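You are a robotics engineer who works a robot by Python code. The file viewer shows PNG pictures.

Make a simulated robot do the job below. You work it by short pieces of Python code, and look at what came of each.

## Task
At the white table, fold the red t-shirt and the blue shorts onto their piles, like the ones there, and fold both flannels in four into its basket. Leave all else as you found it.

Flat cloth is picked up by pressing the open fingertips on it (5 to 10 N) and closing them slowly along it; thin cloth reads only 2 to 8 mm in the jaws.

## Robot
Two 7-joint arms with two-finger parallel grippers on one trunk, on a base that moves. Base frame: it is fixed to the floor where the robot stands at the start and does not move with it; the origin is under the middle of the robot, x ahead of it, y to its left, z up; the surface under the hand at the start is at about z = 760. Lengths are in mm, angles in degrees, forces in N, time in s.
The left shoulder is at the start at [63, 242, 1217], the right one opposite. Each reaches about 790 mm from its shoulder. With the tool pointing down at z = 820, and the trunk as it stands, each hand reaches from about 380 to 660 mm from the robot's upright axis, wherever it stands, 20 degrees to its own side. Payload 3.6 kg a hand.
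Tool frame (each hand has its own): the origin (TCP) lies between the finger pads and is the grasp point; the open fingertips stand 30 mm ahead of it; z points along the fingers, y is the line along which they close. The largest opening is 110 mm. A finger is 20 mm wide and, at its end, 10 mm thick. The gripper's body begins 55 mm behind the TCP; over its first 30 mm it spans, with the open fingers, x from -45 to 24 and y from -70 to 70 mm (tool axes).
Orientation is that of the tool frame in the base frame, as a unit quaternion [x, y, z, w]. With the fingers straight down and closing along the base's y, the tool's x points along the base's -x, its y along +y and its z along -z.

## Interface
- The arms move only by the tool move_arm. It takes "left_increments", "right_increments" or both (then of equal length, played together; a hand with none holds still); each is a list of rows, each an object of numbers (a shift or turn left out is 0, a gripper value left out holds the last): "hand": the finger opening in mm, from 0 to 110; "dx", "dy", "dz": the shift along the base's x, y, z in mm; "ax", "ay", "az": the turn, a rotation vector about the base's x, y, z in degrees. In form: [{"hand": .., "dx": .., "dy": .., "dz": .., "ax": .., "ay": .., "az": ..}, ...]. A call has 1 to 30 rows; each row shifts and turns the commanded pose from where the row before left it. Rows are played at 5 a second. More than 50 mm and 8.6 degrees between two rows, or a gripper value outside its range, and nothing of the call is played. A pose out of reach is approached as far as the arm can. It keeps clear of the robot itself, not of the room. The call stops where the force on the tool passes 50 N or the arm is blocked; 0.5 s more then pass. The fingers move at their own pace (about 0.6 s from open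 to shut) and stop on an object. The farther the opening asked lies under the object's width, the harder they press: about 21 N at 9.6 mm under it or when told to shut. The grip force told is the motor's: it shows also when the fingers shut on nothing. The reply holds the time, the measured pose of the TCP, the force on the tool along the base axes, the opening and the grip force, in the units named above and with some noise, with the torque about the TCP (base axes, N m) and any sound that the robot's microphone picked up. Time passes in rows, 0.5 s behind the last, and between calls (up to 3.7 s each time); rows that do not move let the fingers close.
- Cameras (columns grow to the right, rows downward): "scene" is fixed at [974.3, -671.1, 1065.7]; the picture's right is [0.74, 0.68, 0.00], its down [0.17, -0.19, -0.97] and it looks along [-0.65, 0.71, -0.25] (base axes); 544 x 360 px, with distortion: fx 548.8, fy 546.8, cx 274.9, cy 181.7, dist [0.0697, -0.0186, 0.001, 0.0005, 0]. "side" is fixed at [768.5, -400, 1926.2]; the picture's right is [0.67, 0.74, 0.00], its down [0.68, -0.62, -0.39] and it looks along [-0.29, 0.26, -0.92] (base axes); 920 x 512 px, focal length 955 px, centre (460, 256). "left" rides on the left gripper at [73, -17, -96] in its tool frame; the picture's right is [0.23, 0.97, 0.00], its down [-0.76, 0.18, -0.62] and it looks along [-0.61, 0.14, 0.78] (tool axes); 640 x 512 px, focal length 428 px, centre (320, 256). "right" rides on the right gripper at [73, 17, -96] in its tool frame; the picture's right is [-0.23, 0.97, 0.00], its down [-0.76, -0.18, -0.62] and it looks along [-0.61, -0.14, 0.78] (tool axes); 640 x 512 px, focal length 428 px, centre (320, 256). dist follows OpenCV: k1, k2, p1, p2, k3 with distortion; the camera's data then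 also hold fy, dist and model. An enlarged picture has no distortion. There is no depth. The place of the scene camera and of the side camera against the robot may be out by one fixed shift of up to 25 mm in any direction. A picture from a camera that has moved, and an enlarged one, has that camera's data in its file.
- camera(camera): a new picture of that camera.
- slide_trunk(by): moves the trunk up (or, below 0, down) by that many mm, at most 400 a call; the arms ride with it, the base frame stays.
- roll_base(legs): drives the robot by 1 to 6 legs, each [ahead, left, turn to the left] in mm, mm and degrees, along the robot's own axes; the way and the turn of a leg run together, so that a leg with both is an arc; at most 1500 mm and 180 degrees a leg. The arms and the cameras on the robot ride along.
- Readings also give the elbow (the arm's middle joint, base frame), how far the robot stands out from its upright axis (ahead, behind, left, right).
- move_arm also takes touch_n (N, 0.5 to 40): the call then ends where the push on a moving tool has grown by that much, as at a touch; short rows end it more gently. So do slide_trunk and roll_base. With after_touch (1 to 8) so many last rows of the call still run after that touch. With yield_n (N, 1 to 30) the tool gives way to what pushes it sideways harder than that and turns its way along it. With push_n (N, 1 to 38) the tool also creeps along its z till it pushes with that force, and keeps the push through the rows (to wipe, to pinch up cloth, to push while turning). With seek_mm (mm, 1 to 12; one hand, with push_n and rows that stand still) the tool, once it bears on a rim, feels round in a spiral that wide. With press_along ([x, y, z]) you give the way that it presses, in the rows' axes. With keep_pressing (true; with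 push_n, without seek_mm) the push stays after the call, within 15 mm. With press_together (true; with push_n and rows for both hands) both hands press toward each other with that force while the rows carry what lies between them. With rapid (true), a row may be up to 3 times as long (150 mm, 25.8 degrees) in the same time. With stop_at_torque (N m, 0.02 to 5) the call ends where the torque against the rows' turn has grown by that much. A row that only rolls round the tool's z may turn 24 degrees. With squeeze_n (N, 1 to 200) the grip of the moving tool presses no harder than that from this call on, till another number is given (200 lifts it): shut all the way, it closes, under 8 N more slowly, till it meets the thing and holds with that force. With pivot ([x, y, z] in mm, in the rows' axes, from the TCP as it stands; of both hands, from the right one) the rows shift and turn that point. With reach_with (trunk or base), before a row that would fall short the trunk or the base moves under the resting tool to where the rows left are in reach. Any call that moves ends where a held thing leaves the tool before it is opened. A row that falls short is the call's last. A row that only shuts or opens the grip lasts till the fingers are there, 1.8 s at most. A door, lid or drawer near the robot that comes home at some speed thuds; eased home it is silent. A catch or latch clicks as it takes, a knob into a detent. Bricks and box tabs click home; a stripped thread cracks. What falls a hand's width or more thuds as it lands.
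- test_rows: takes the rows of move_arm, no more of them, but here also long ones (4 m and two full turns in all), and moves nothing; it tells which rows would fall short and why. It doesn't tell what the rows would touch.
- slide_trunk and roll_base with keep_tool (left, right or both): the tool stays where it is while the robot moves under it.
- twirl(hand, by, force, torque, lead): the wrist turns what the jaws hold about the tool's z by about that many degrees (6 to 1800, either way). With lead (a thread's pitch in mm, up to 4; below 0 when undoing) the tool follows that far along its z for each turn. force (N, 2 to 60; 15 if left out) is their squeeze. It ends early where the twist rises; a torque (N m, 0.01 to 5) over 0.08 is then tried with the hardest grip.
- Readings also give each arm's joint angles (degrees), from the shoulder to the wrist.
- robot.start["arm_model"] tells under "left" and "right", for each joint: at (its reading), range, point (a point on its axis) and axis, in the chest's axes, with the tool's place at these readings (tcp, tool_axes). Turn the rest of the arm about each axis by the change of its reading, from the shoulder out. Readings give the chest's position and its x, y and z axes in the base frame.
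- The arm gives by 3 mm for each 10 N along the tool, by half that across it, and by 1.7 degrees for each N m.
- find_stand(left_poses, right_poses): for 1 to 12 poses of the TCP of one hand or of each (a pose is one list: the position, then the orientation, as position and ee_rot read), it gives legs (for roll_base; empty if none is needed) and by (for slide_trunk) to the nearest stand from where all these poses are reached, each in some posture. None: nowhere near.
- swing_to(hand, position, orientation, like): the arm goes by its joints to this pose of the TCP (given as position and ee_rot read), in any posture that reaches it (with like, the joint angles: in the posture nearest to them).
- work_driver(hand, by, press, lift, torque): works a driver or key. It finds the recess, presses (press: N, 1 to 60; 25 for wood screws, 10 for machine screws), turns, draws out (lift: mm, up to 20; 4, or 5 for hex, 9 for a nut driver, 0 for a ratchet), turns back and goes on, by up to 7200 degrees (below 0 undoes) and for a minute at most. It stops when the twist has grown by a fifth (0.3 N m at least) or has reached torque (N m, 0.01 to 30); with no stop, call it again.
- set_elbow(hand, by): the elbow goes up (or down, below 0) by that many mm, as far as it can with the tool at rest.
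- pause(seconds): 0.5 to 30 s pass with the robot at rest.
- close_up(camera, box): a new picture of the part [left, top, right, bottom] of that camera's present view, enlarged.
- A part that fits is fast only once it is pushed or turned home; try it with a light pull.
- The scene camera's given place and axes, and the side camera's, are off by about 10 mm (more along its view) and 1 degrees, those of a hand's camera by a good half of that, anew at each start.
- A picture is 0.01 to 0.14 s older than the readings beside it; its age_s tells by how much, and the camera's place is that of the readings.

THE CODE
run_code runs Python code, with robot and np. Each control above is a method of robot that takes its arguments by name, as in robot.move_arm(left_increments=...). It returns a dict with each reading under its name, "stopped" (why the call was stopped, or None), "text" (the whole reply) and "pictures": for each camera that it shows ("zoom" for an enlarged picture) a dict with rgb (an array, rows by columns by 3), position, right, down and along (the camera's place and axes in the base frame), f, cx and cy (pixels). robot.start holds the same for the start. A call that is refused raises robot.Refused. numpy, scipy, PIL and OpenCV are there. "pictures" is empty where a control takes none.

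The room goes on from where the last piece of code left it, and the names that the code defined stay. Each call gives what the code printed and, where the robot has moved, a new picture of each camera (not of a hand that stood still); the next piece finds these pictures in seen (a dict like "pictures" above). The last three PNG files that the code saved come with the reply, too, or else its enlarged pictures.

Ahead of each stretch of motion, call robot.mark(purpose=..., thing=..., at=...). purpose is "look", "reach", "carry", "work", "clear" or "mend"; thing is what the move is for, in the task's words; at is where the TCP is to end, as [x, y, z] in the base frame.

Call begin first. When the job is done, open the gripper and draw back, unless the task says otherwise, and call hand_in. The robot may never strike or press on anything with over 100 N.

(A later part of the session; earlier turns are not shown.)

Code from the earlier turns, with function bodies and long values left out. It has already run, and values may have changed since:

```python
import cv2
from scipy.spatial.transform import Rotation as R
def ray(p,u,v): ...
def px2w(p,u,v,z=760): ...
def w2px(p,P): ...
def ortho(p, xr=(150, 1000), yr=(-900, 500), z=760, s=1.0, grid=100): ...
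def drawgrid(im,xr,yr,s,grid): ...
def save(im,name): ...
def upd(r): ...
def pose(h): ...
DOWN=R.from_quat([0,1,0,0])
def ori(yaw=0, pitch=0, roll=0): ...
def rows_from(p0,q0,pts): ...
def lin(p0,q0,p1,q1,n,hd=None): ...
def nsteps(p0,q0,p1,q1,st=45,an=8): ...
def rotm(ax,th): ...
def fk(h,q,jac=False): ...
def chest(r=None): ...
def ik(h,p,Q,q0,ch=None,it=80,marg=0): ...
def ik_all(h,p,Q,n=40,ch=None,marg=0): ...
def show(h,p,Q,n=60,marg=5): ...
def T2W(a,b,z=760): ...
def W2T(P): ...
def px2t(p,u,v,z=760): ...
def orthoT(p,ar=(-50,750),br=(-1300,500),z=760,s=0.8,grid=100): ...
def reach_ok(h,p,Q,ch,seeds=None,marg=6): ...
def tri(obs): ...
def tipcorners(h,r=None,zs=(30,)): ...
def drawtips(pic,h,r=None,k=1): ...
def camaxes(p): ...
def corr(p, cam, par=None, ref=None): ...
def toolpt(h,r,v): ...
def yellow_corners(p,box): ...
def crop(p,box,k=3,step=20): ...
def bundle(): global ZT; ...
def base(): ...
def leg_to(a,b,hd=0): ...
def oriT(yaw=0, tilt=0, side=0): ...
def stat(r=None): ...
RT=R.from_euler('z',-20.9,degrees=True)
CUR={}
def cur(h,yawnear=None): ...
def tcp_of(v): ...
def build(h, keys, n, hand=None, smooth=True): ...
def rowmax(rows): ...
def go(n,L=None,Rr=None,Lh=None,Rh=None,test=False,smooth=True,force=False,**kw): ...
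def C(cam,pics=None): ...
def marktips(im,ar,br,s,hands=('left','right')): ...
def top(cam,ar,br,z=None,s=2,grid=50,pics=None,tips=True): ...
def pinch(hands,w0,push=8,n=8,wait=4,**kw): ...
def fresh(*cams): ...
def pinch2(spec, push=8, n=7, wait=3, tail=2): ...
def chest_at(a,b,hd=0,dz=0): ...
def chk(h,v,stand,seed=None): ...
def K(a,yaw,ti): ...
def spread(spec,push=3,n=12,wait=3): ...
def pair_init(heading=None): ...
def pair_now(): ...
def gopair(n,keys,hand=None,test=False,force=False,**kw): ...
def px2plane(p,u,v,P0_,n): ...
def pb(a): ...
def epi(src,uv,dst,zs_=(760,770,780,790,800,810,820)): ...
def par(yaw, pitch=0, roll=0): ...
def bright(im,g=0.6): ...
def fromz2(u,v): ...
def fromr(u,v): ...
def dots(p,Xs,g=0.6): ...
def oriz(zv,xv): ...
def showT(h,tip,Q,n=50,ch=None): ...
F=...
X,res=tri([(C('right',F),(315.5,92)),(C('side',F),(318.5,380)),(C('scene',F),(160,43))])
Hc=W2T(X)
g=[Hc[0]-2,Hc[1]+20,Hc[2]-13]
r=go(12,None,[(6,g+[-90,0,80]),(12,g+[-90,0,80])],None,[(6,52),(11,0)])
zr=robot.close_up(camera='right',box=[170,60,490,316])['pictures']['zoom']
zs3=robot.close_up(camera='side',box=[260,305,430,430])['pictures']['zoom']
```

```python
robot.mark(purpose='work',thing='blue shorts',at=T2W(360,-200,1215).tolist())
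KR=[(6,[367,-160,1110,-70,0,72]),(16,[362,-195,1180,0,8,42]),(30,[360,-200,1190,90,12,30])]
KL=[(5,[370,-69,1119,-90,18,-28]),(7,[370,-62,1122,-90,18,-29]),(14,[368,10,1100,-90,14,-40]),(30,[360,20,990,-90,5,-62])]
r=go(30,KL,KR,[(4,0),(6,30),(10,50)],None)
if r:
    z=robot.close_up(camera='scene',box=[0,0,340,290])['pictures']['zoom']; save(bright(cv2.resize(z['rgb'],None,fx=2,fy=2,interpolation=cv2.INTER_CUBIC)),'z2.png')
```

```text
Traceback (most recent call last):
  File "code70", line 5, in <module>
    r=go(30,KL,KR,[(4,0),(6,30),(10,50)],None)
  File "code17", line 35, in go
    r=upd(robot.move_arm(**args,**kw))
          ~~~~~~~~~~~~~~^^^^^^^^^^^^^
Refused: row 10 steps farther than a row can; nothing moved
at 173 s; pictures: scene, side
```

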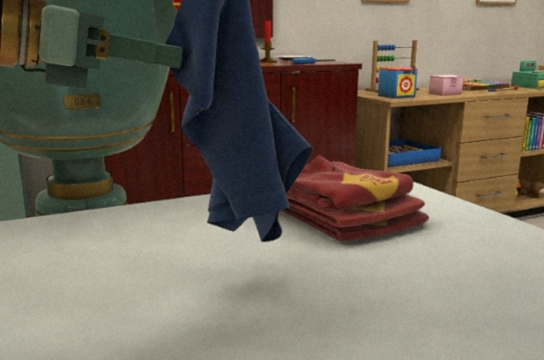

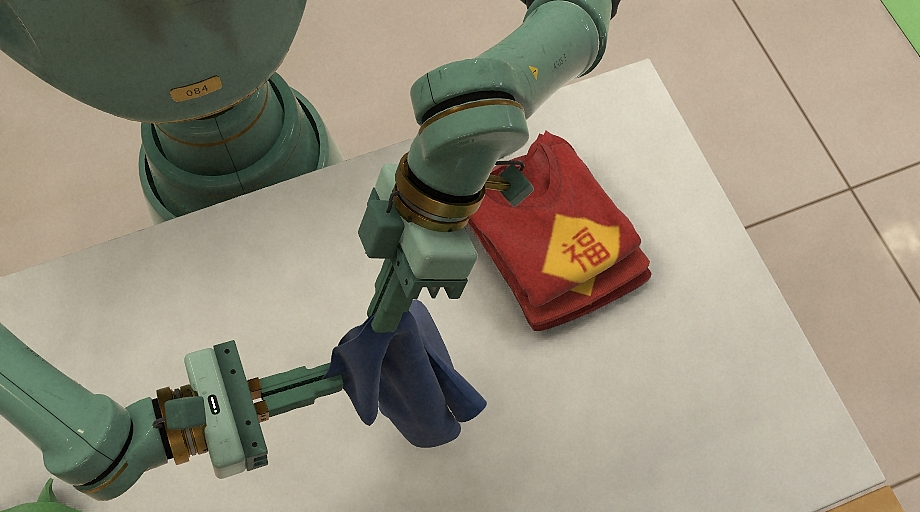

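```python
def go(n,L=None,Rr=None,Lh=None,Rh=None,test=False,smooth=True,force=False,quiet=False,**kw):
    m=n
    while True:
        k_=m/n; args={};Vs={}
        for h,k,hd in (('left',L,Lh),('right',Rr,Rh)):
            if k is None and hd is None: continue
            if k is None: k=[(n,cur(h))]
            args[h+'_increments'],Vs[h]=build(h,[(t*k_ if t!=n else m,v) for t,v in k],m,hd and [(t*k_ if t>1 else 1,w) for t,w in hd],smooth)
        mx={k:rowmax(v) for k,v in args.items()}
        if all(a<=49 and b<=8.4 for a,b in mx.values()): break
        m+=1
    def coarse(h):
        idx=np.unique(np.round(np.linspace(0,m,min(m,30)+1)).astype(int)[1:]-1)
        return rows_from(*pose(h),[tcp_of(Vs[h][i])+(None,) for i in idx])
    t=robot.test_rows(**{h+'_increments':coarse(h) for h in Vs})['text']
    if test or ('fall short' in t and not force):
        print('NOT MOVED' if not test else 'test',m,mx,t); return None
    parts=int(np.ceil(m/30)); cut=np.round(np.linspace(0,m,parts+1)).astype(int)
    for i,j in zip(cut[:-1],cut[1:]):
        r=upd(robot.move_arm(**{k:v[i:j] for k,v in args.items()},**kw))
        if r['stopped']: print('stopped in part',i,j); break
    for h in Vs: CUR[h]=Vs[h][-1] if not r['stopped'] else cur(h,Vs[h][min(j,m)-1][3])
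    if not quiet: stat()
    return r
KR=[(6,[367,-160,1110,-62,0,72]),(17,[362,-195,1180,5,8,42]),(30,[360,-200,1190,90,12,30])]
r=go(30,KL,KR,[(4,0),(6,30),(10,50)],None)
if r:
    z=robot.close_up(camera='scene',box=[0,0,340,290])['pictures']['zoom']; save(bright(cv2.resize(z['rgb'],None,fx=2,fy=2,interpolation=cv2.INTER_CUBIC)),'z2.png')
```

```text
t 179.5 stopped None base [-207.9 -164.5   -0.2] chest z 1218.6
  left tip [359.6  20.1 989.4] w 50.4 gf 0.1 F [-0.2, -1.3, -0.7] q [54, 36, -32, 69, 138, -100, -48]
  right tip [ 360.  -199.7 1189.6] w 2.4 gf 20.1 F [-0.4, 0.1, -0.8] q [89, 15, -43, 79, 123, -125, 8]
  > left joints allow a turn about the tool's z of: [160.0, -240.0] | right joints allow a turn about the tool's z of: [210.0, -200.0]
at 180 s; pictures: scene, right, left, side, z2.png
```

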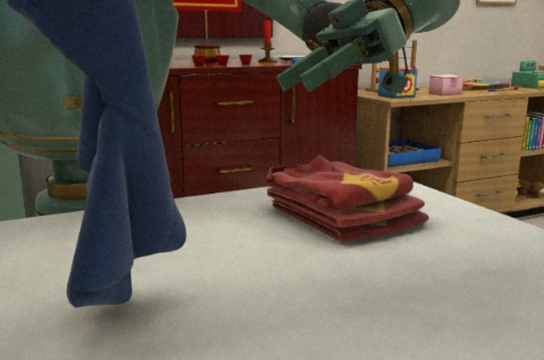

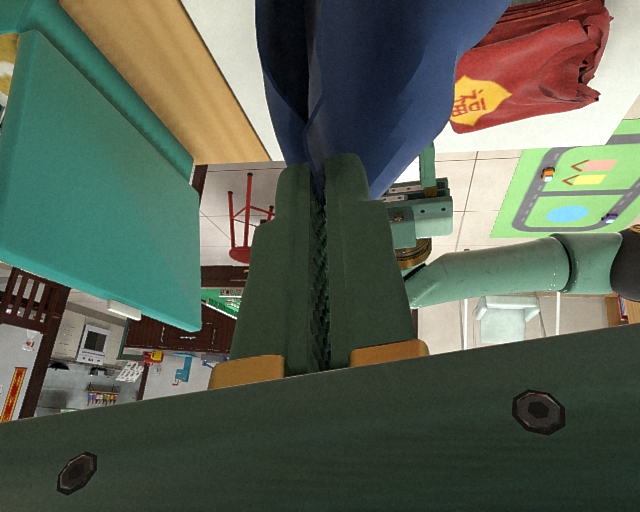

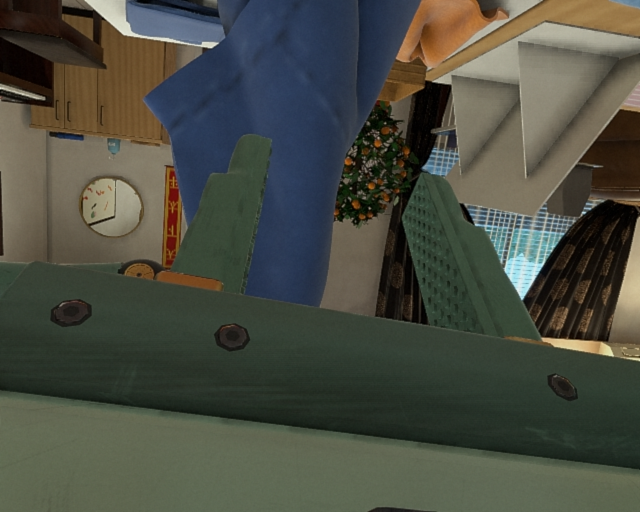

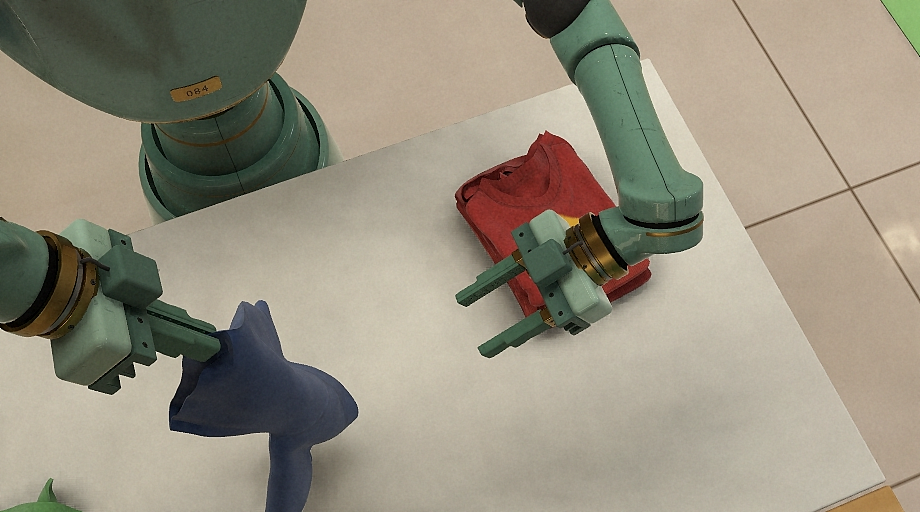

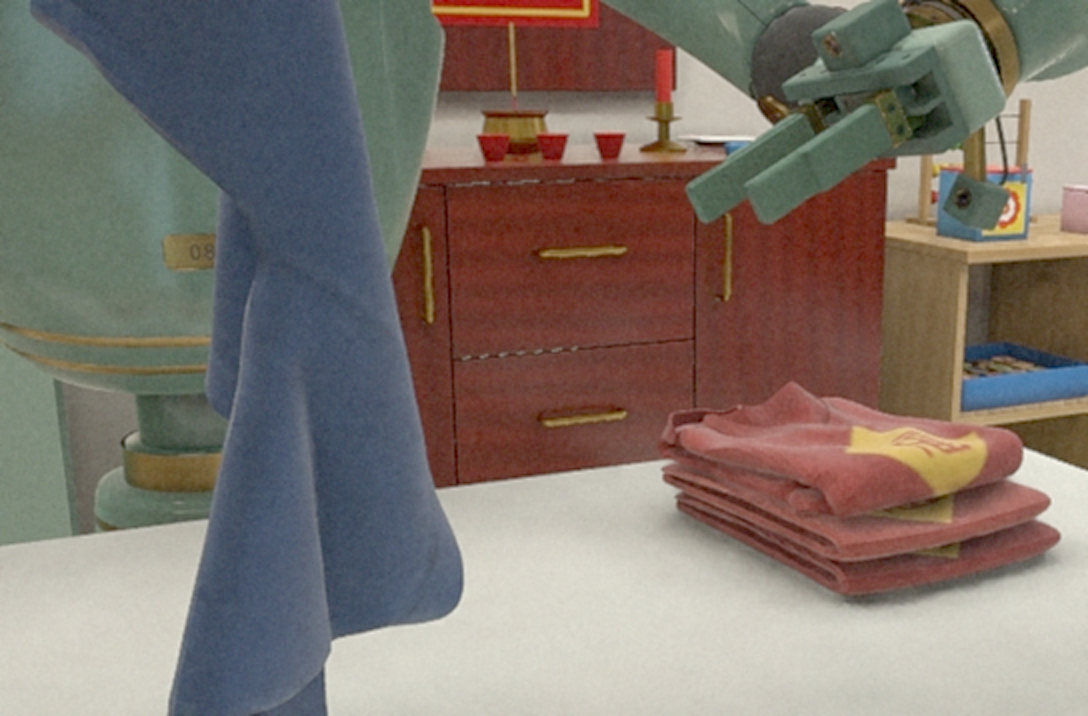

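```python
F=fresh()
ZL=corr(robot.close_up(camera='left',box=[110,0,430,256])['pictures']['zoom'],'left',ref=F['left'])
zs3=corr(robot.close_up(camera='side',box=[150,285,400,512])['pictures']['zoom'],'side')
Zsc=corr(robot.close_up(camera='scene',box=[0,0,300,330])['pictures']['zoom'],'scene')
Xs=[]
for nm,obs in [('Wa',[(C('left',F),(145,98)),(C('side',F),(262,301))]),('Wa2',[(C('left',F),(145,98)),(C('side',F),(244,302))]),('Wa3',[(C('left',F),(145,98)),(C('scene',F),(85,170))])]:
    X,res=tri(obs); Xs.append(X); print(nm,W2T(X),res,round(np.linalg.norm(X-T2W(*cur('right')[:3]))))
save(cv2.resize(dots(ZL,Xs),None,fx=1.6,fy=1.6,interpolation=cv2.INTER_CUBIC)[::-1,::-1].copy(),'z1.png'); save(dots(zs3,Xs),'z2.png'); save(cv2.resize(dots(Zsc,Xs),None,fx=2,fy=2,interpolation=cv2.INTER_CUBIC),'z3.png')
```

```text
Wa [ 239.7 -167.3  950.9] [2.1 2.1] 269
Wa2 [ 233.8 -185.6  949.1] [2.8 2.8] 272
Wa3 [ 238.  -205.8  914.9] [31.8 31.8] 301
at 184 s; pictures: z1.png, z2.png, z3.png
```

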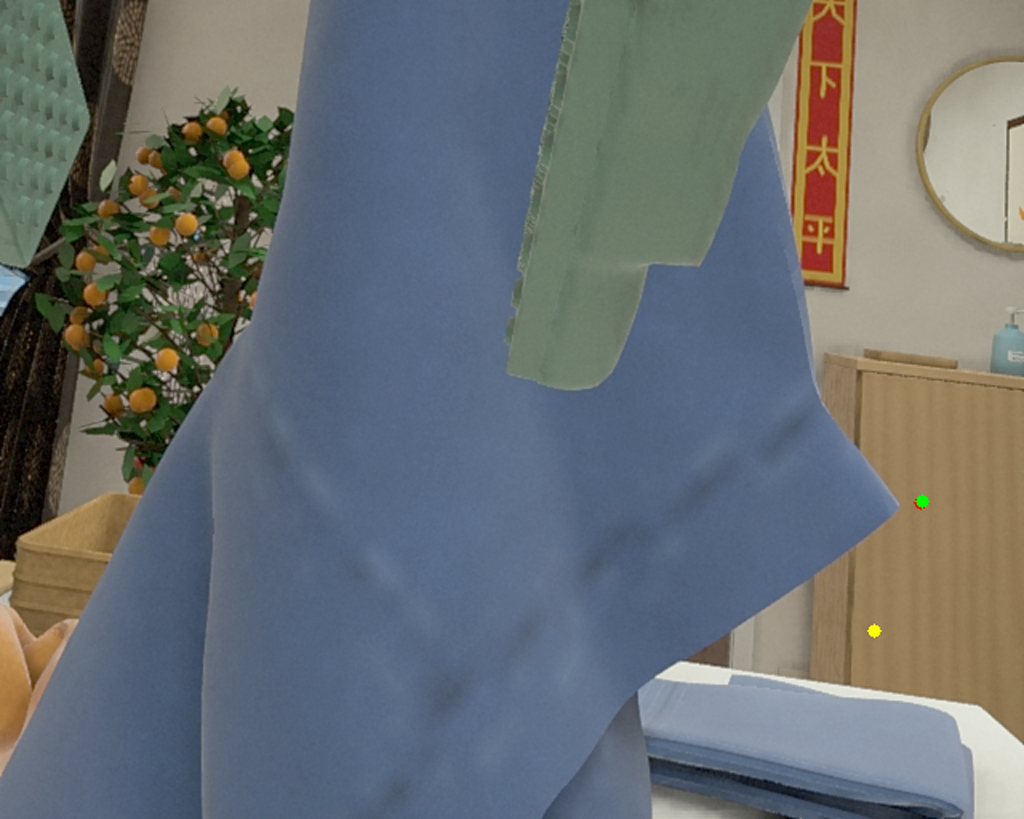

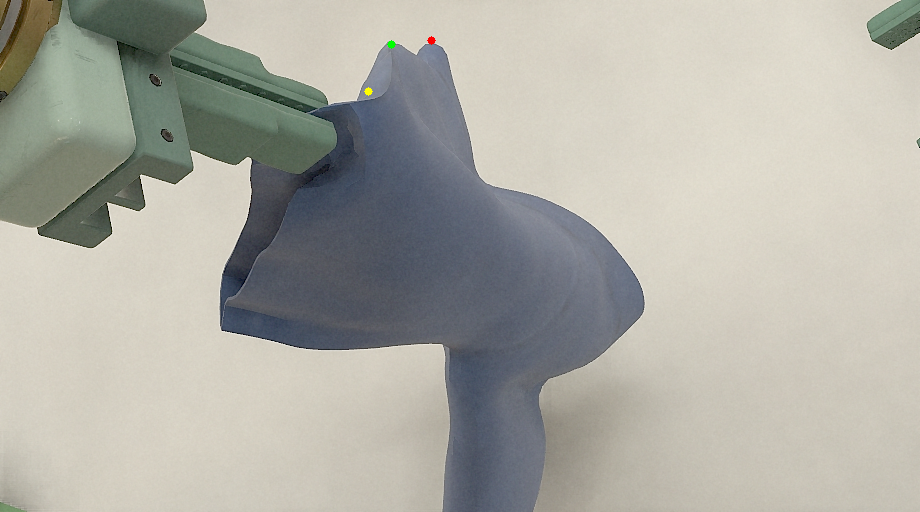

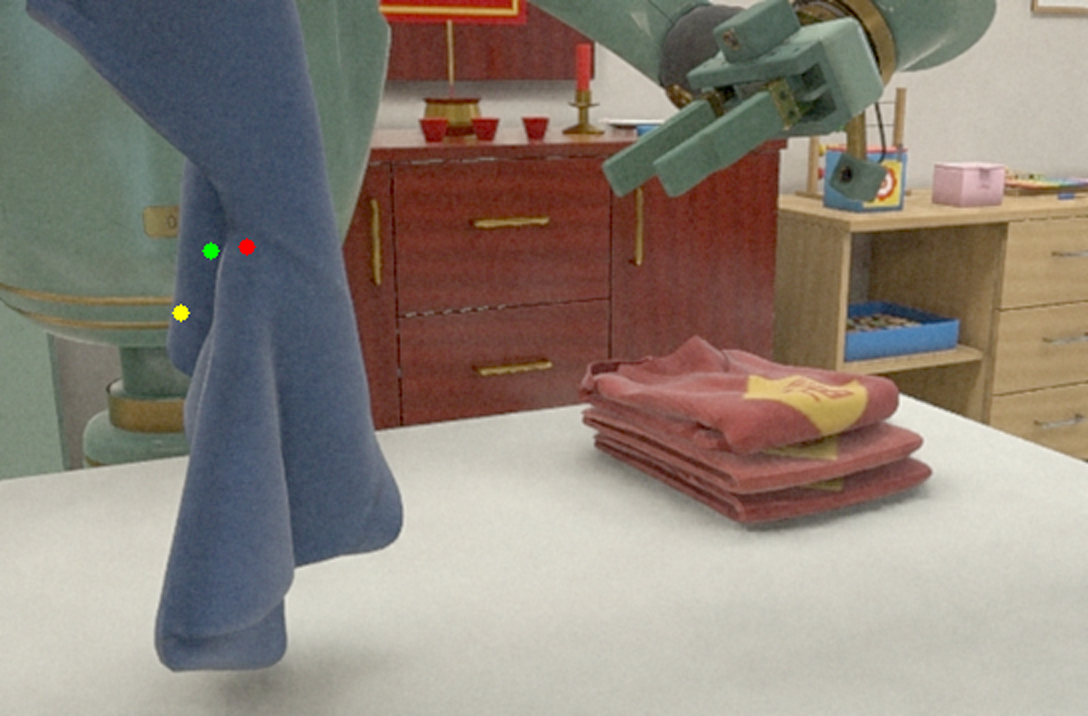

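```python
def parQ(Q,near):
    M=RT.inv()*Q*DOWN.inv(); e=M.as_euler('YXZ',degrees=True)
    return [e[2]+360*np.round((near-e[2])/360),-e[0],e[1]]
def turned(v,ang): return parQ(R.from_euler('z',ang,degrees=True)*oriT(*v),v[0]+ang)
for s_ in [(244,302),(262,301)]:
    X,res=tri([(C('scene',F),(81,165)),(C('side',F),s_)]); print(W2T(X),res)
oR=turned([90,12,30],-45); oL=par(-59,75,0); print(oR,oL)
robot.mark(purpose='reach',thing='blue shorts',at=T2W(285,-75,955).tolist())
r=go(14,[(14,[268,-48,963]+oL)],[(14,[360,-200,1190]+oR)])
if r:
    upd(robot.pause(seconds=1.0))
    F=fresh(); zl=robot.close_up(camera='left',box=[150,0,550,320])['pictures']['zoom']; save(bright(cv2.resize(zl['rgb'],None,fx=1.6,fy=1.6,interpolation=cv2.INTER_CUBIC)),'z1.png')
```

```text
[ 199.1 -197.5  878.9] [6. 6.]
[ 203.3 -188.   878.4] [16. 16.]
[np.float64(44.7598235164437), np.float64(29.582233557388065), np.float64(13.07545253112311)] [np.float64(-23.303827105064777), np.float64(62.5142388791965), np.float64(-55.889750821345885)]
t 187.4 stopped None base [-207.9 -164.5   -0.2] chest z 1218.1
  left tip [268.3 -47.3 964. ] w 50.4 gf 0.1 F [-0.1, -1.1, -0.1] q [11, 38, -17, 117, 97, -48, -33]
  right tip [ 359.8 -200.5 1190.5] w 2.4 gf 20.1 F [0.0, -0.1, -0.4] q [96, 18, -59, 93, 109, -121, 59]
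  > left joints allow a turn about the tool's z of: [140.0, -270.0] | right joints allow a turn about the tool's z of: [120.0, -240.0]
at 189 s; pictures: scene, right, left, side, z1.png
```

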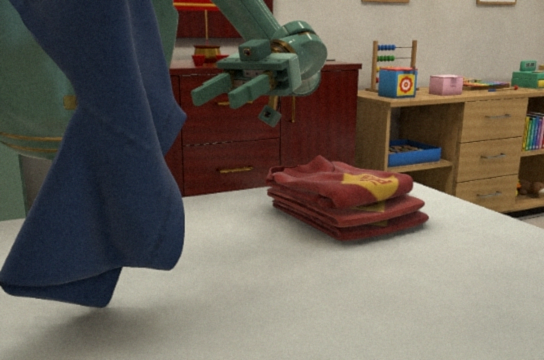

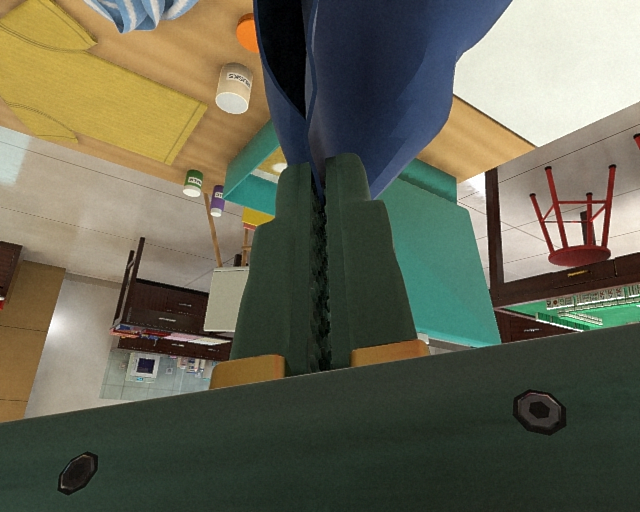

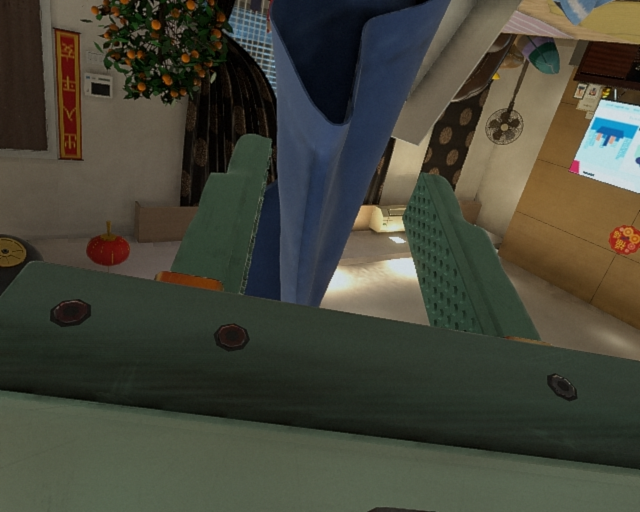

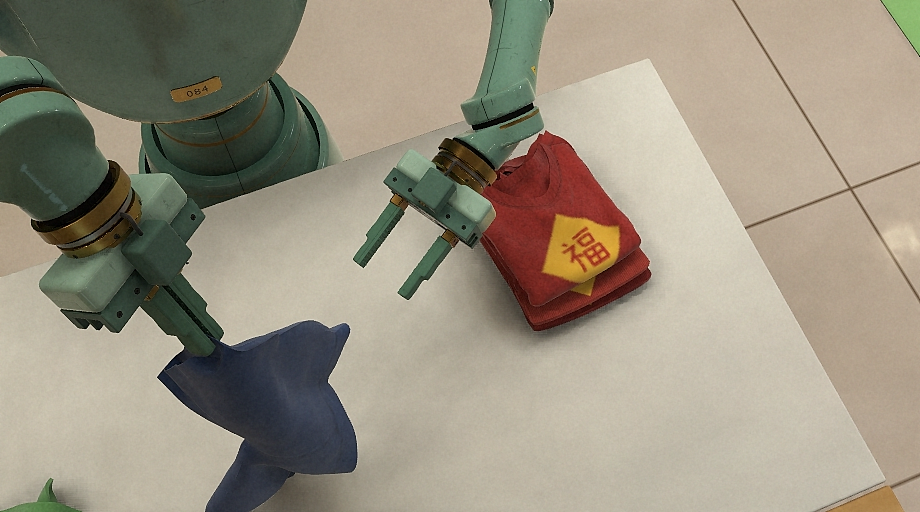

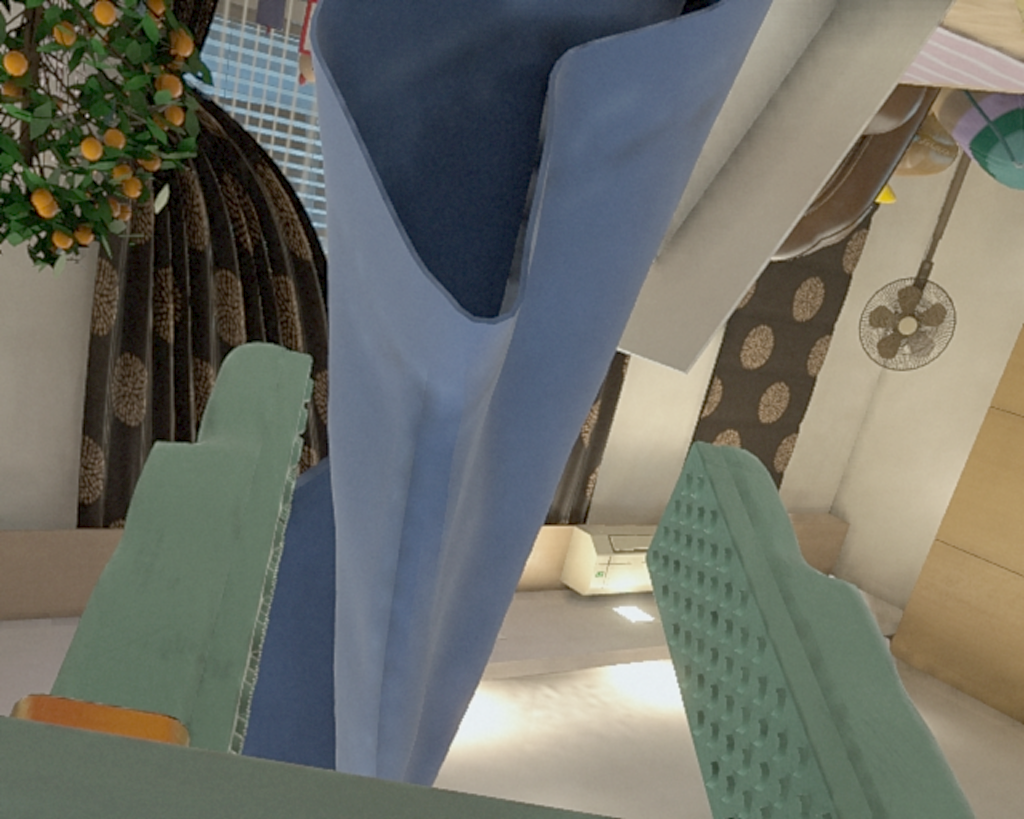

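```python
X,res=tri([(C('left',F),(341,125)),(C('side',F),(347,325)),(C('scene',F),(186.5,117))]); Wc=W2T(X); print(Wc,res)
zd=RT.inv().apply(oriT(*oL).apply([0,0,1]))
g=list(Wc+zd*24+[0,0,5])
print(np.array(g))
if res.max()<5:
    r=go(12,[(6,g+oL),(12,g+oL)],None,[(6,50),(11,0)])
    zl=robot.close_up(camera='left',box=[150,0,550,320])['pictures']['zoom']; save(bright(cv2.resize(zl['rgb'],None,fx=1.6,fy=1.6,interpolation=cv2.INTER_CUBIC)),'z1.png')
    zs3=robot.close_up(camera='side',box=[270,270,440,400])['pictures']['zoom']; save(bright(zs3['rgb']),'z2.png')
```

```text
[296.7 -90.6 950.5] [1.3 1.7 0.8]
[ 308.7 -110.5  949.3]
t 206.8 stopped None base [-207.9 -164.5   -0.2] chest z 1218.6
  left tip [ 308.3 -111.6  949.5] w 3.6 gf 5.5 F [-0.3, -1.3, 0.0] q [21, 27, -25, 108, 86, -49, -28]
  right tip [ 360.1 -200.6 1190.6] w 2.4 gf 21.2 F [0.2, -0.1, -0.7] q [96, 18, -59, 93, 108, -121, 59]
  > left joints allow a turn about the tool's z of: [140.0, -200.0]
at 207 s; pictures: scene, left, side, z1.png, z2.png
```

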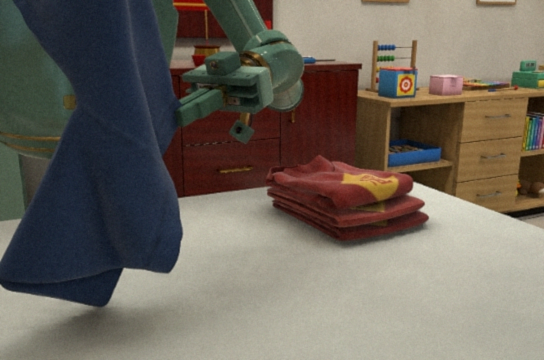

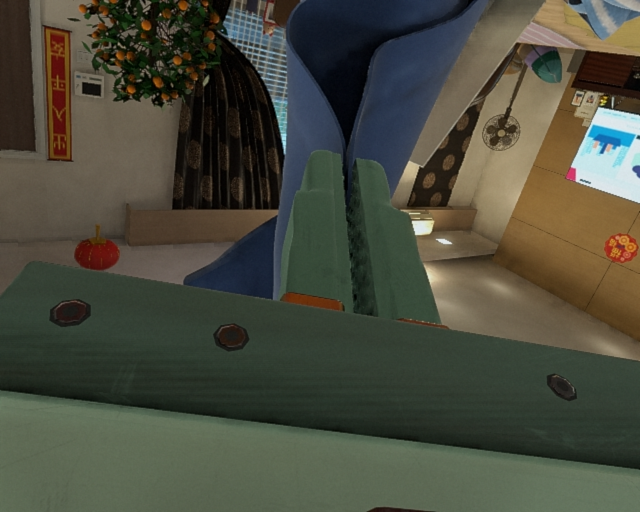

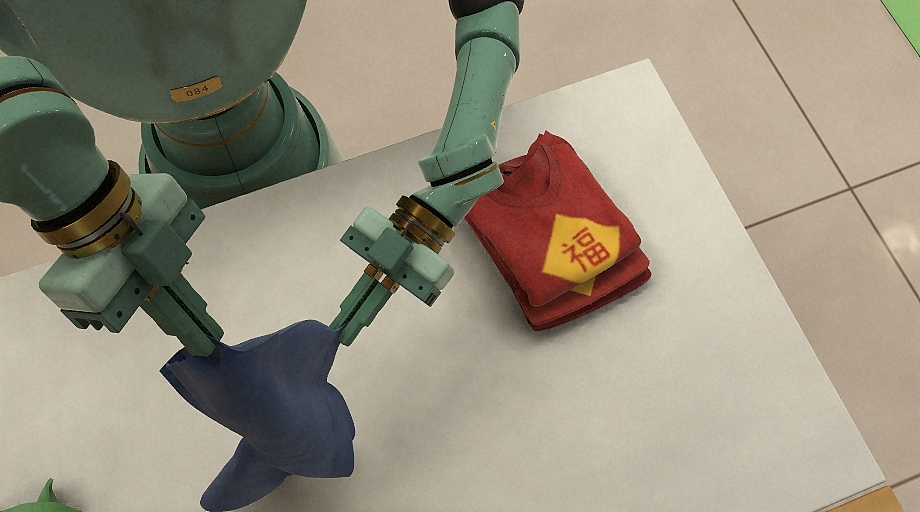

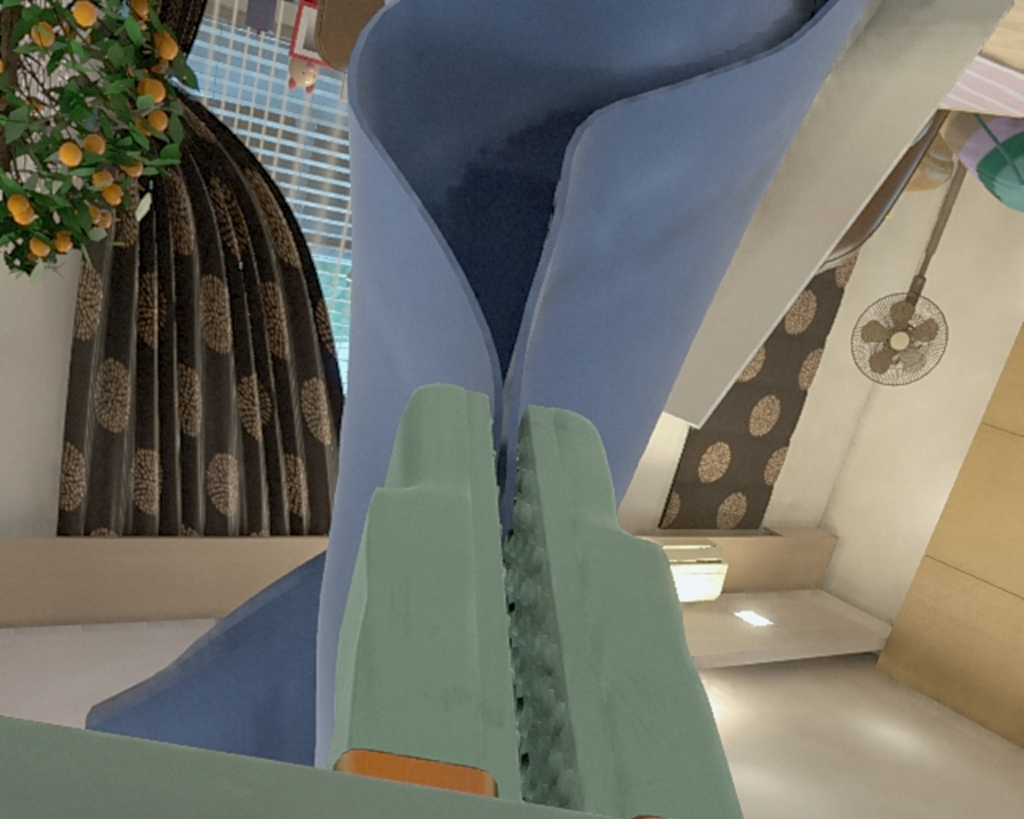

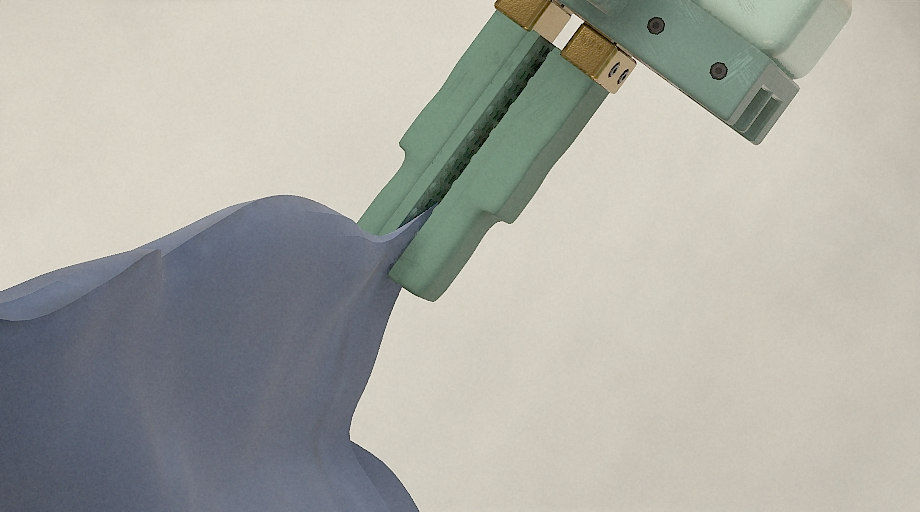

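```python
robot.mark(purpose='work',thing='blue shorts',at=T2W(420,-300,1175).tolist())
KL=[(10,[355,-60,1060,-60,32,-45]),(20,[425,-40,1145,-90,22,-26])]
KR=[(10,[390,-252,1185,68,26,20]),(20,[425,-299,1150,90,22,26])]
r=go(20,KL,KR)
if r:
    z=robot.close_up(camera='scene',box=[0,0,400,360])['pictures']['zoom']; save(bright(cv2.resize(z['rgb'],None,fx=2,fy=2,interpolation=cv2.INTER_CUBIC)),'z2.png')
```

```text
t 211.3 stopped None base [-207.9 -164.5   -0.2] chest z 1218.0
  left tip [ 425.2  -39.4 1144. ] w 3.6 gf 5.5 F [-0.2, -1.2, -0.7] q [86, 26, -47, 77, 110, -110, -18]
  right tip [ 425.5 -299.3 1150. ] w 2.4 gf 20.1 F [0.1, 0.1, -0.1] q [82, 23, -38, 77, 109, -119, -15]
  > left joints allow a turn about the tool's z of: [160.0, -200.0] | right joints allow a turn about the tool's z of: [200.0, -160.0]
at 211 s; pictures: scene, right, left, side, z2.png
```

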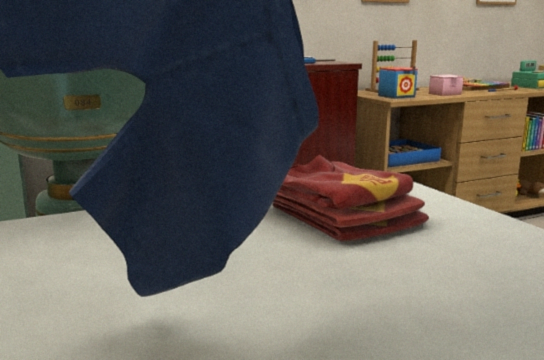

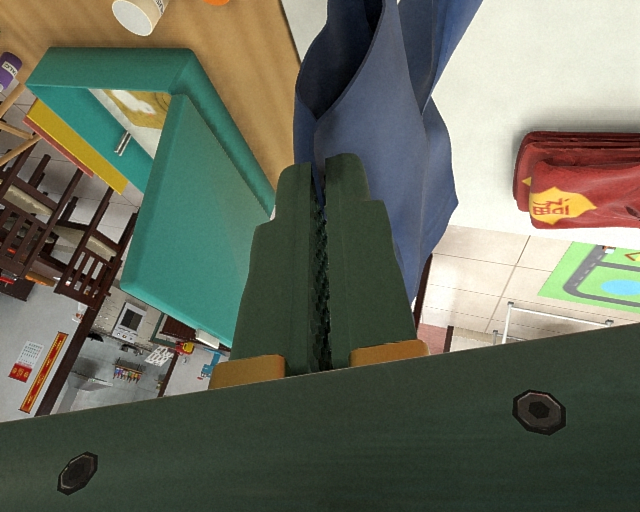

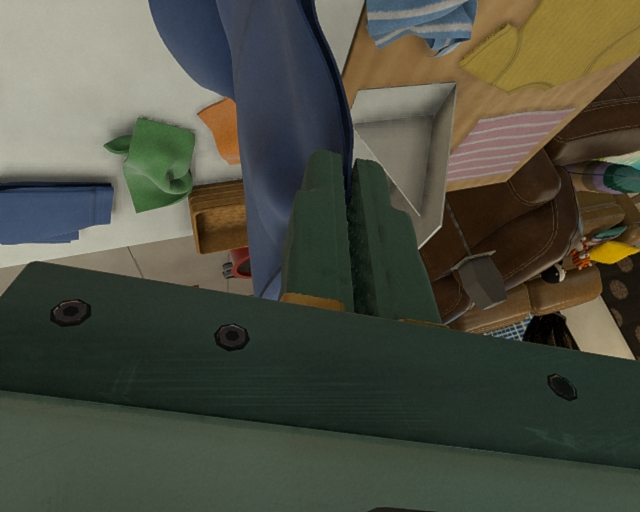

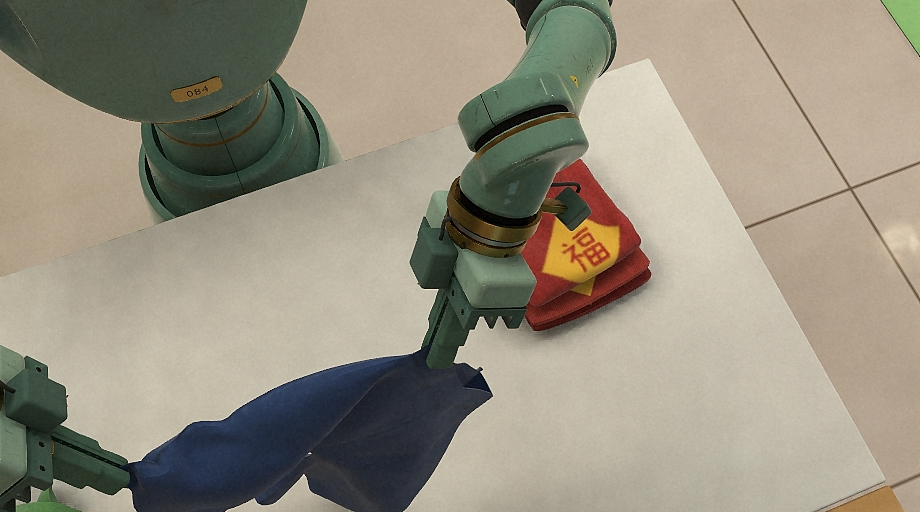

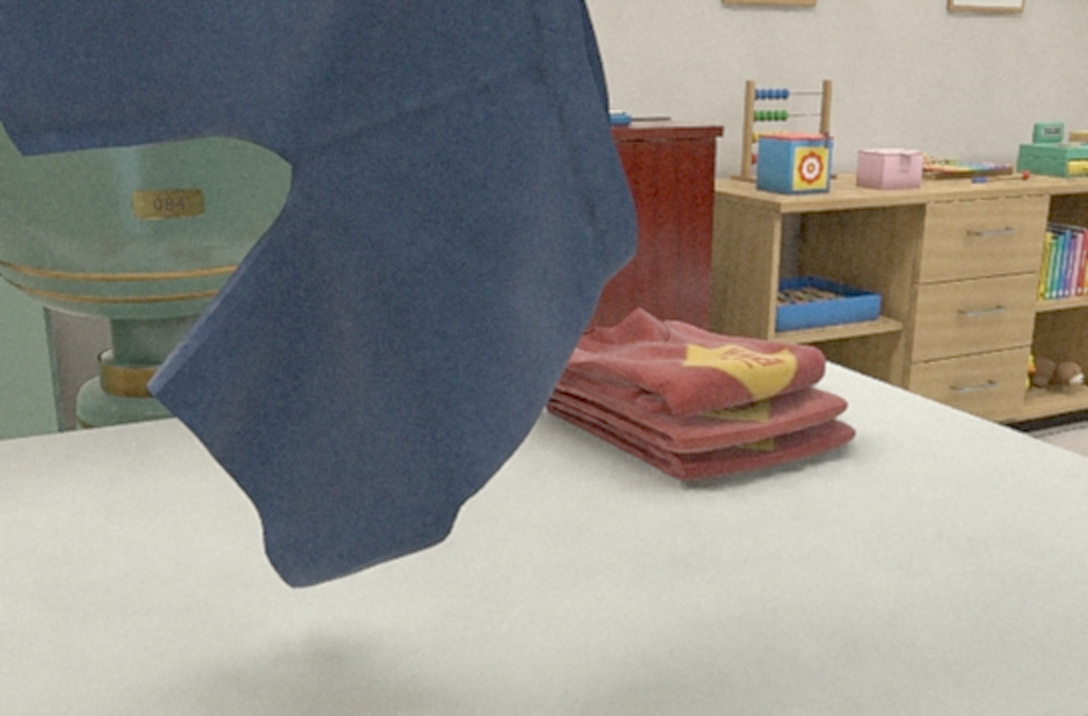

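```python
def both(pts,half=132):
    KL=[];KR=[]
    for t,a,b,z,hd,ti,sd in pts:
        u=np.array([-np.sin(np.radians(hd)),np.cos(np.radians(hd))])*half
        KL.append((t,[a+u[0],b+u[1],z]+turned([-90,ti,-sd],hd))); KR.append((t,[a-u[0],b-u[1],z]+turned([90,ti,sd],hd)))
    return KL,KR
pts=[(5,465,-215,1135,0,27,26),(8,445,-212,1100,-2,27,26),(13,350,-195,1040,-5,24,26),(18,245,-175,960,-8,20,26),(23,170,-158,890,-11,12,24),(29,112,-145,822,-12,5,22)]
KL,KR=both(pts)
r=go(29,KL,KR)
if r:
    F=fresh(); save(bright(top('side',(20,520),(-420,100),s=2,pics=F)),'z1.png')
    z=robot.close_up(camera='scene',box=[0,130,330,360])['pictures']['zoom']; save(bright(cv2.resize(z['rgb'],None,fx=2,fy=2,interpolation=cv2.INTER_CUBIC)),'z2.png')
```

```text
t 221.7 stopped None base [-207.9 -164.5   -0.2] chest z 1218.6
  left tip [139.4 -16.1 822.8] w 3.6 gf 5.5 F [-0.3, -1.3, -0.6] q [33, 50, -53, 122, 88, -88, -20]
  right tip [  83.4 -273.2  822.3] w 2.4 gf 20.0 F [0.1, 0.3, 0.5] q [14, 42, -48, 136, 65, -99, 15]
  > left joints allow a turn about the tool's z of: [150.0, -190.0] | right joints allow a turn about the tool's z of: [180.0, -200.0]
at 222 s; pictures: scene, right, left, side, z1.png, z2.png
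```

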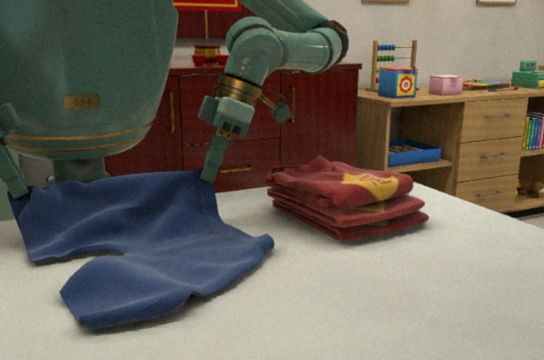

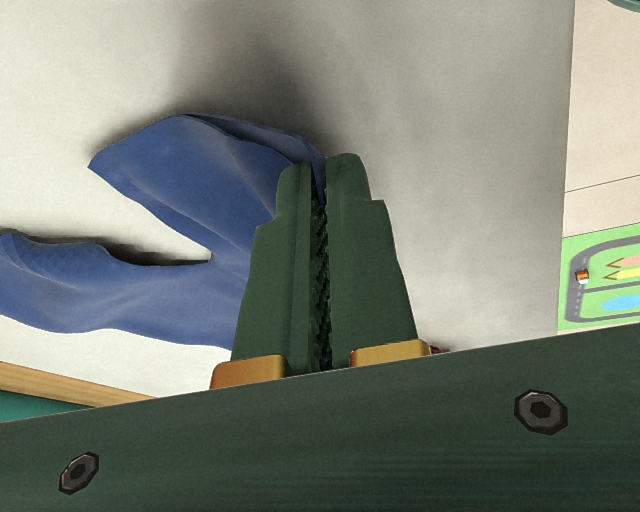

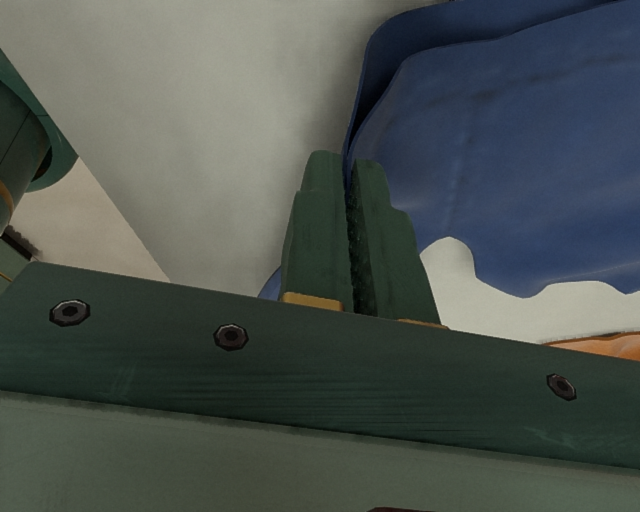

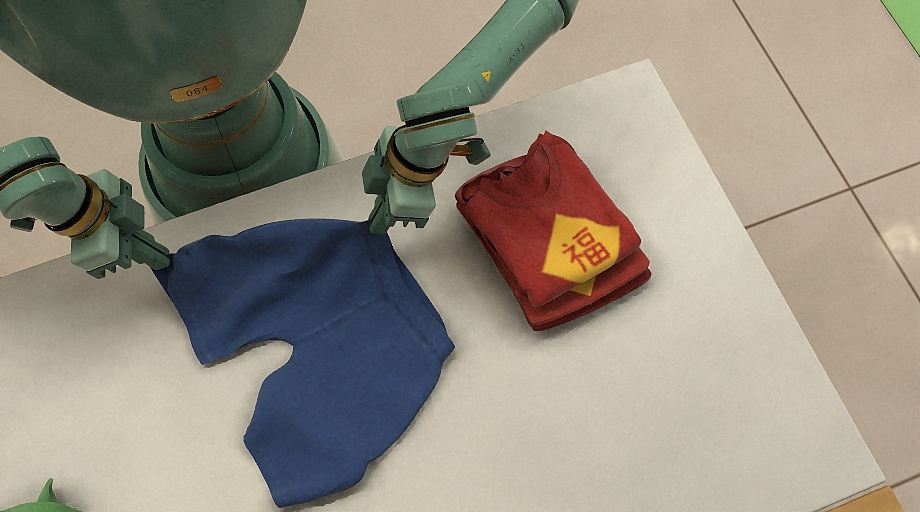

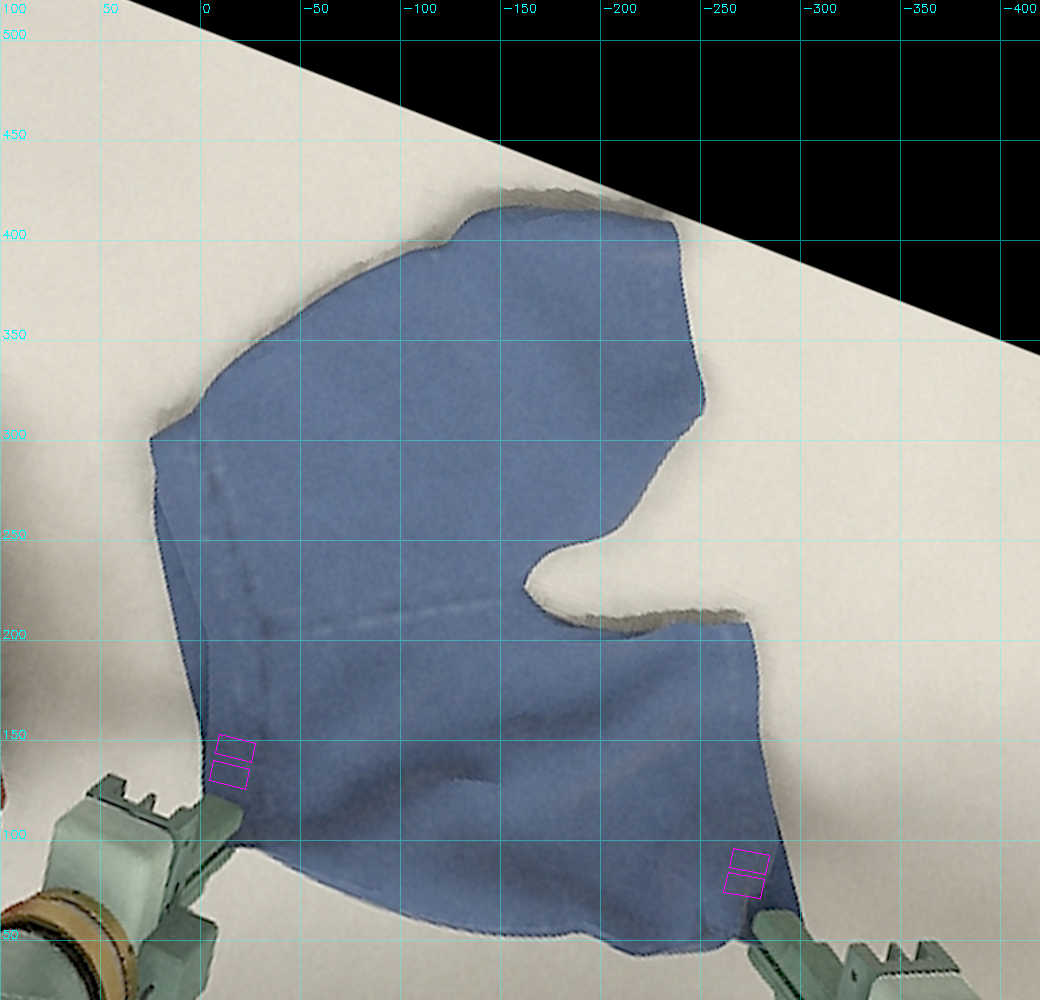

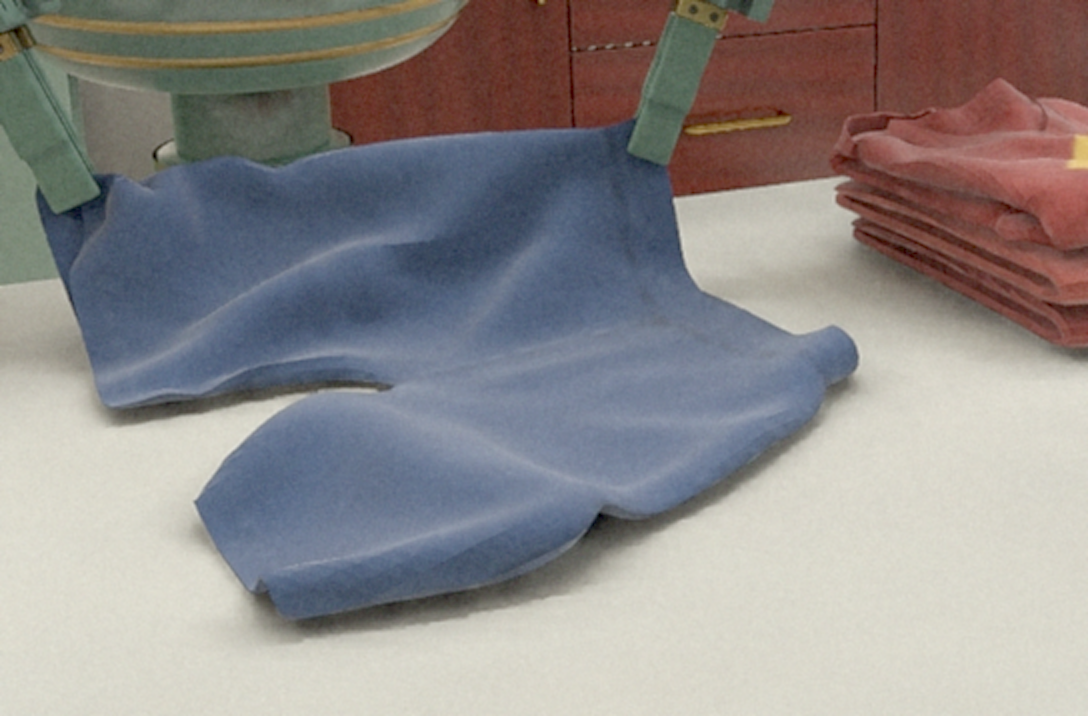

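```python
robot.mark(purpose='work',thing='blue shorts',at=T2W(398,-232,798).tolist())
O=np.array([200,-3.]); uu=np.array([0.16,-0.987]); nn_=np.array([0.987,0.16])
def arcpt(u_,r_,th,z0=762): p=O+uu*u_-nn_*r_*np.cos(np.radians(th)); return [p[0],p[1],z0+r_*np.sin(np.radians(th))]
KL=[(5,arcpt(4,84,68)+turned([-90,2,-22],-2)),(10,arcpt(4,82,98)+turned([-90,-3,-22],10)),(15,arcpt(5,84,135)+turned([-90,-10,-20],20)),(21,[289,6,772]+turned([-90,-16,-18],26))]
KR=[(5,arcpt(248,156,56)+turned([90,5,22],-2)),(10,arcpt(248,150,95)+turned([90,4,24],10)),(15,arcpt(248,156,135)+turned([90,6,26],20)),(21,[403,-222,772]+turned([90,8,26],26))]
r=go(21,KL,KR)
if r:
    F=fresh(); save(bright(top('side',(120,500),(-380,100),s=2.2,pics=F)),'z1.png')
    z=robot.close_up(camera='scene',box=[0,170,290,360])['pictures']['zoom']; save(bright(cv2.resize(z['rgb'],None,fx=2,fy=2,interpolation=cv2.INTER_CUBIC)),'z2.png')
```

```text
NOT MOVED 21 {'left_increments': (np.float64(12.0), np.float64(2.7)), 'right_increments': (np.float64(23.2), np.float64(2.6))} right hand would fall short: row 20, 21 (row 20: the arm is stretched; short by 10.0 mm and 0.0 degrees; the last pose is in reach with the trunk moved by -100.0 mm; with reach_with the robot looks for a place from which the rows are in reach)
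at 222 s; pictures: scene, side
```

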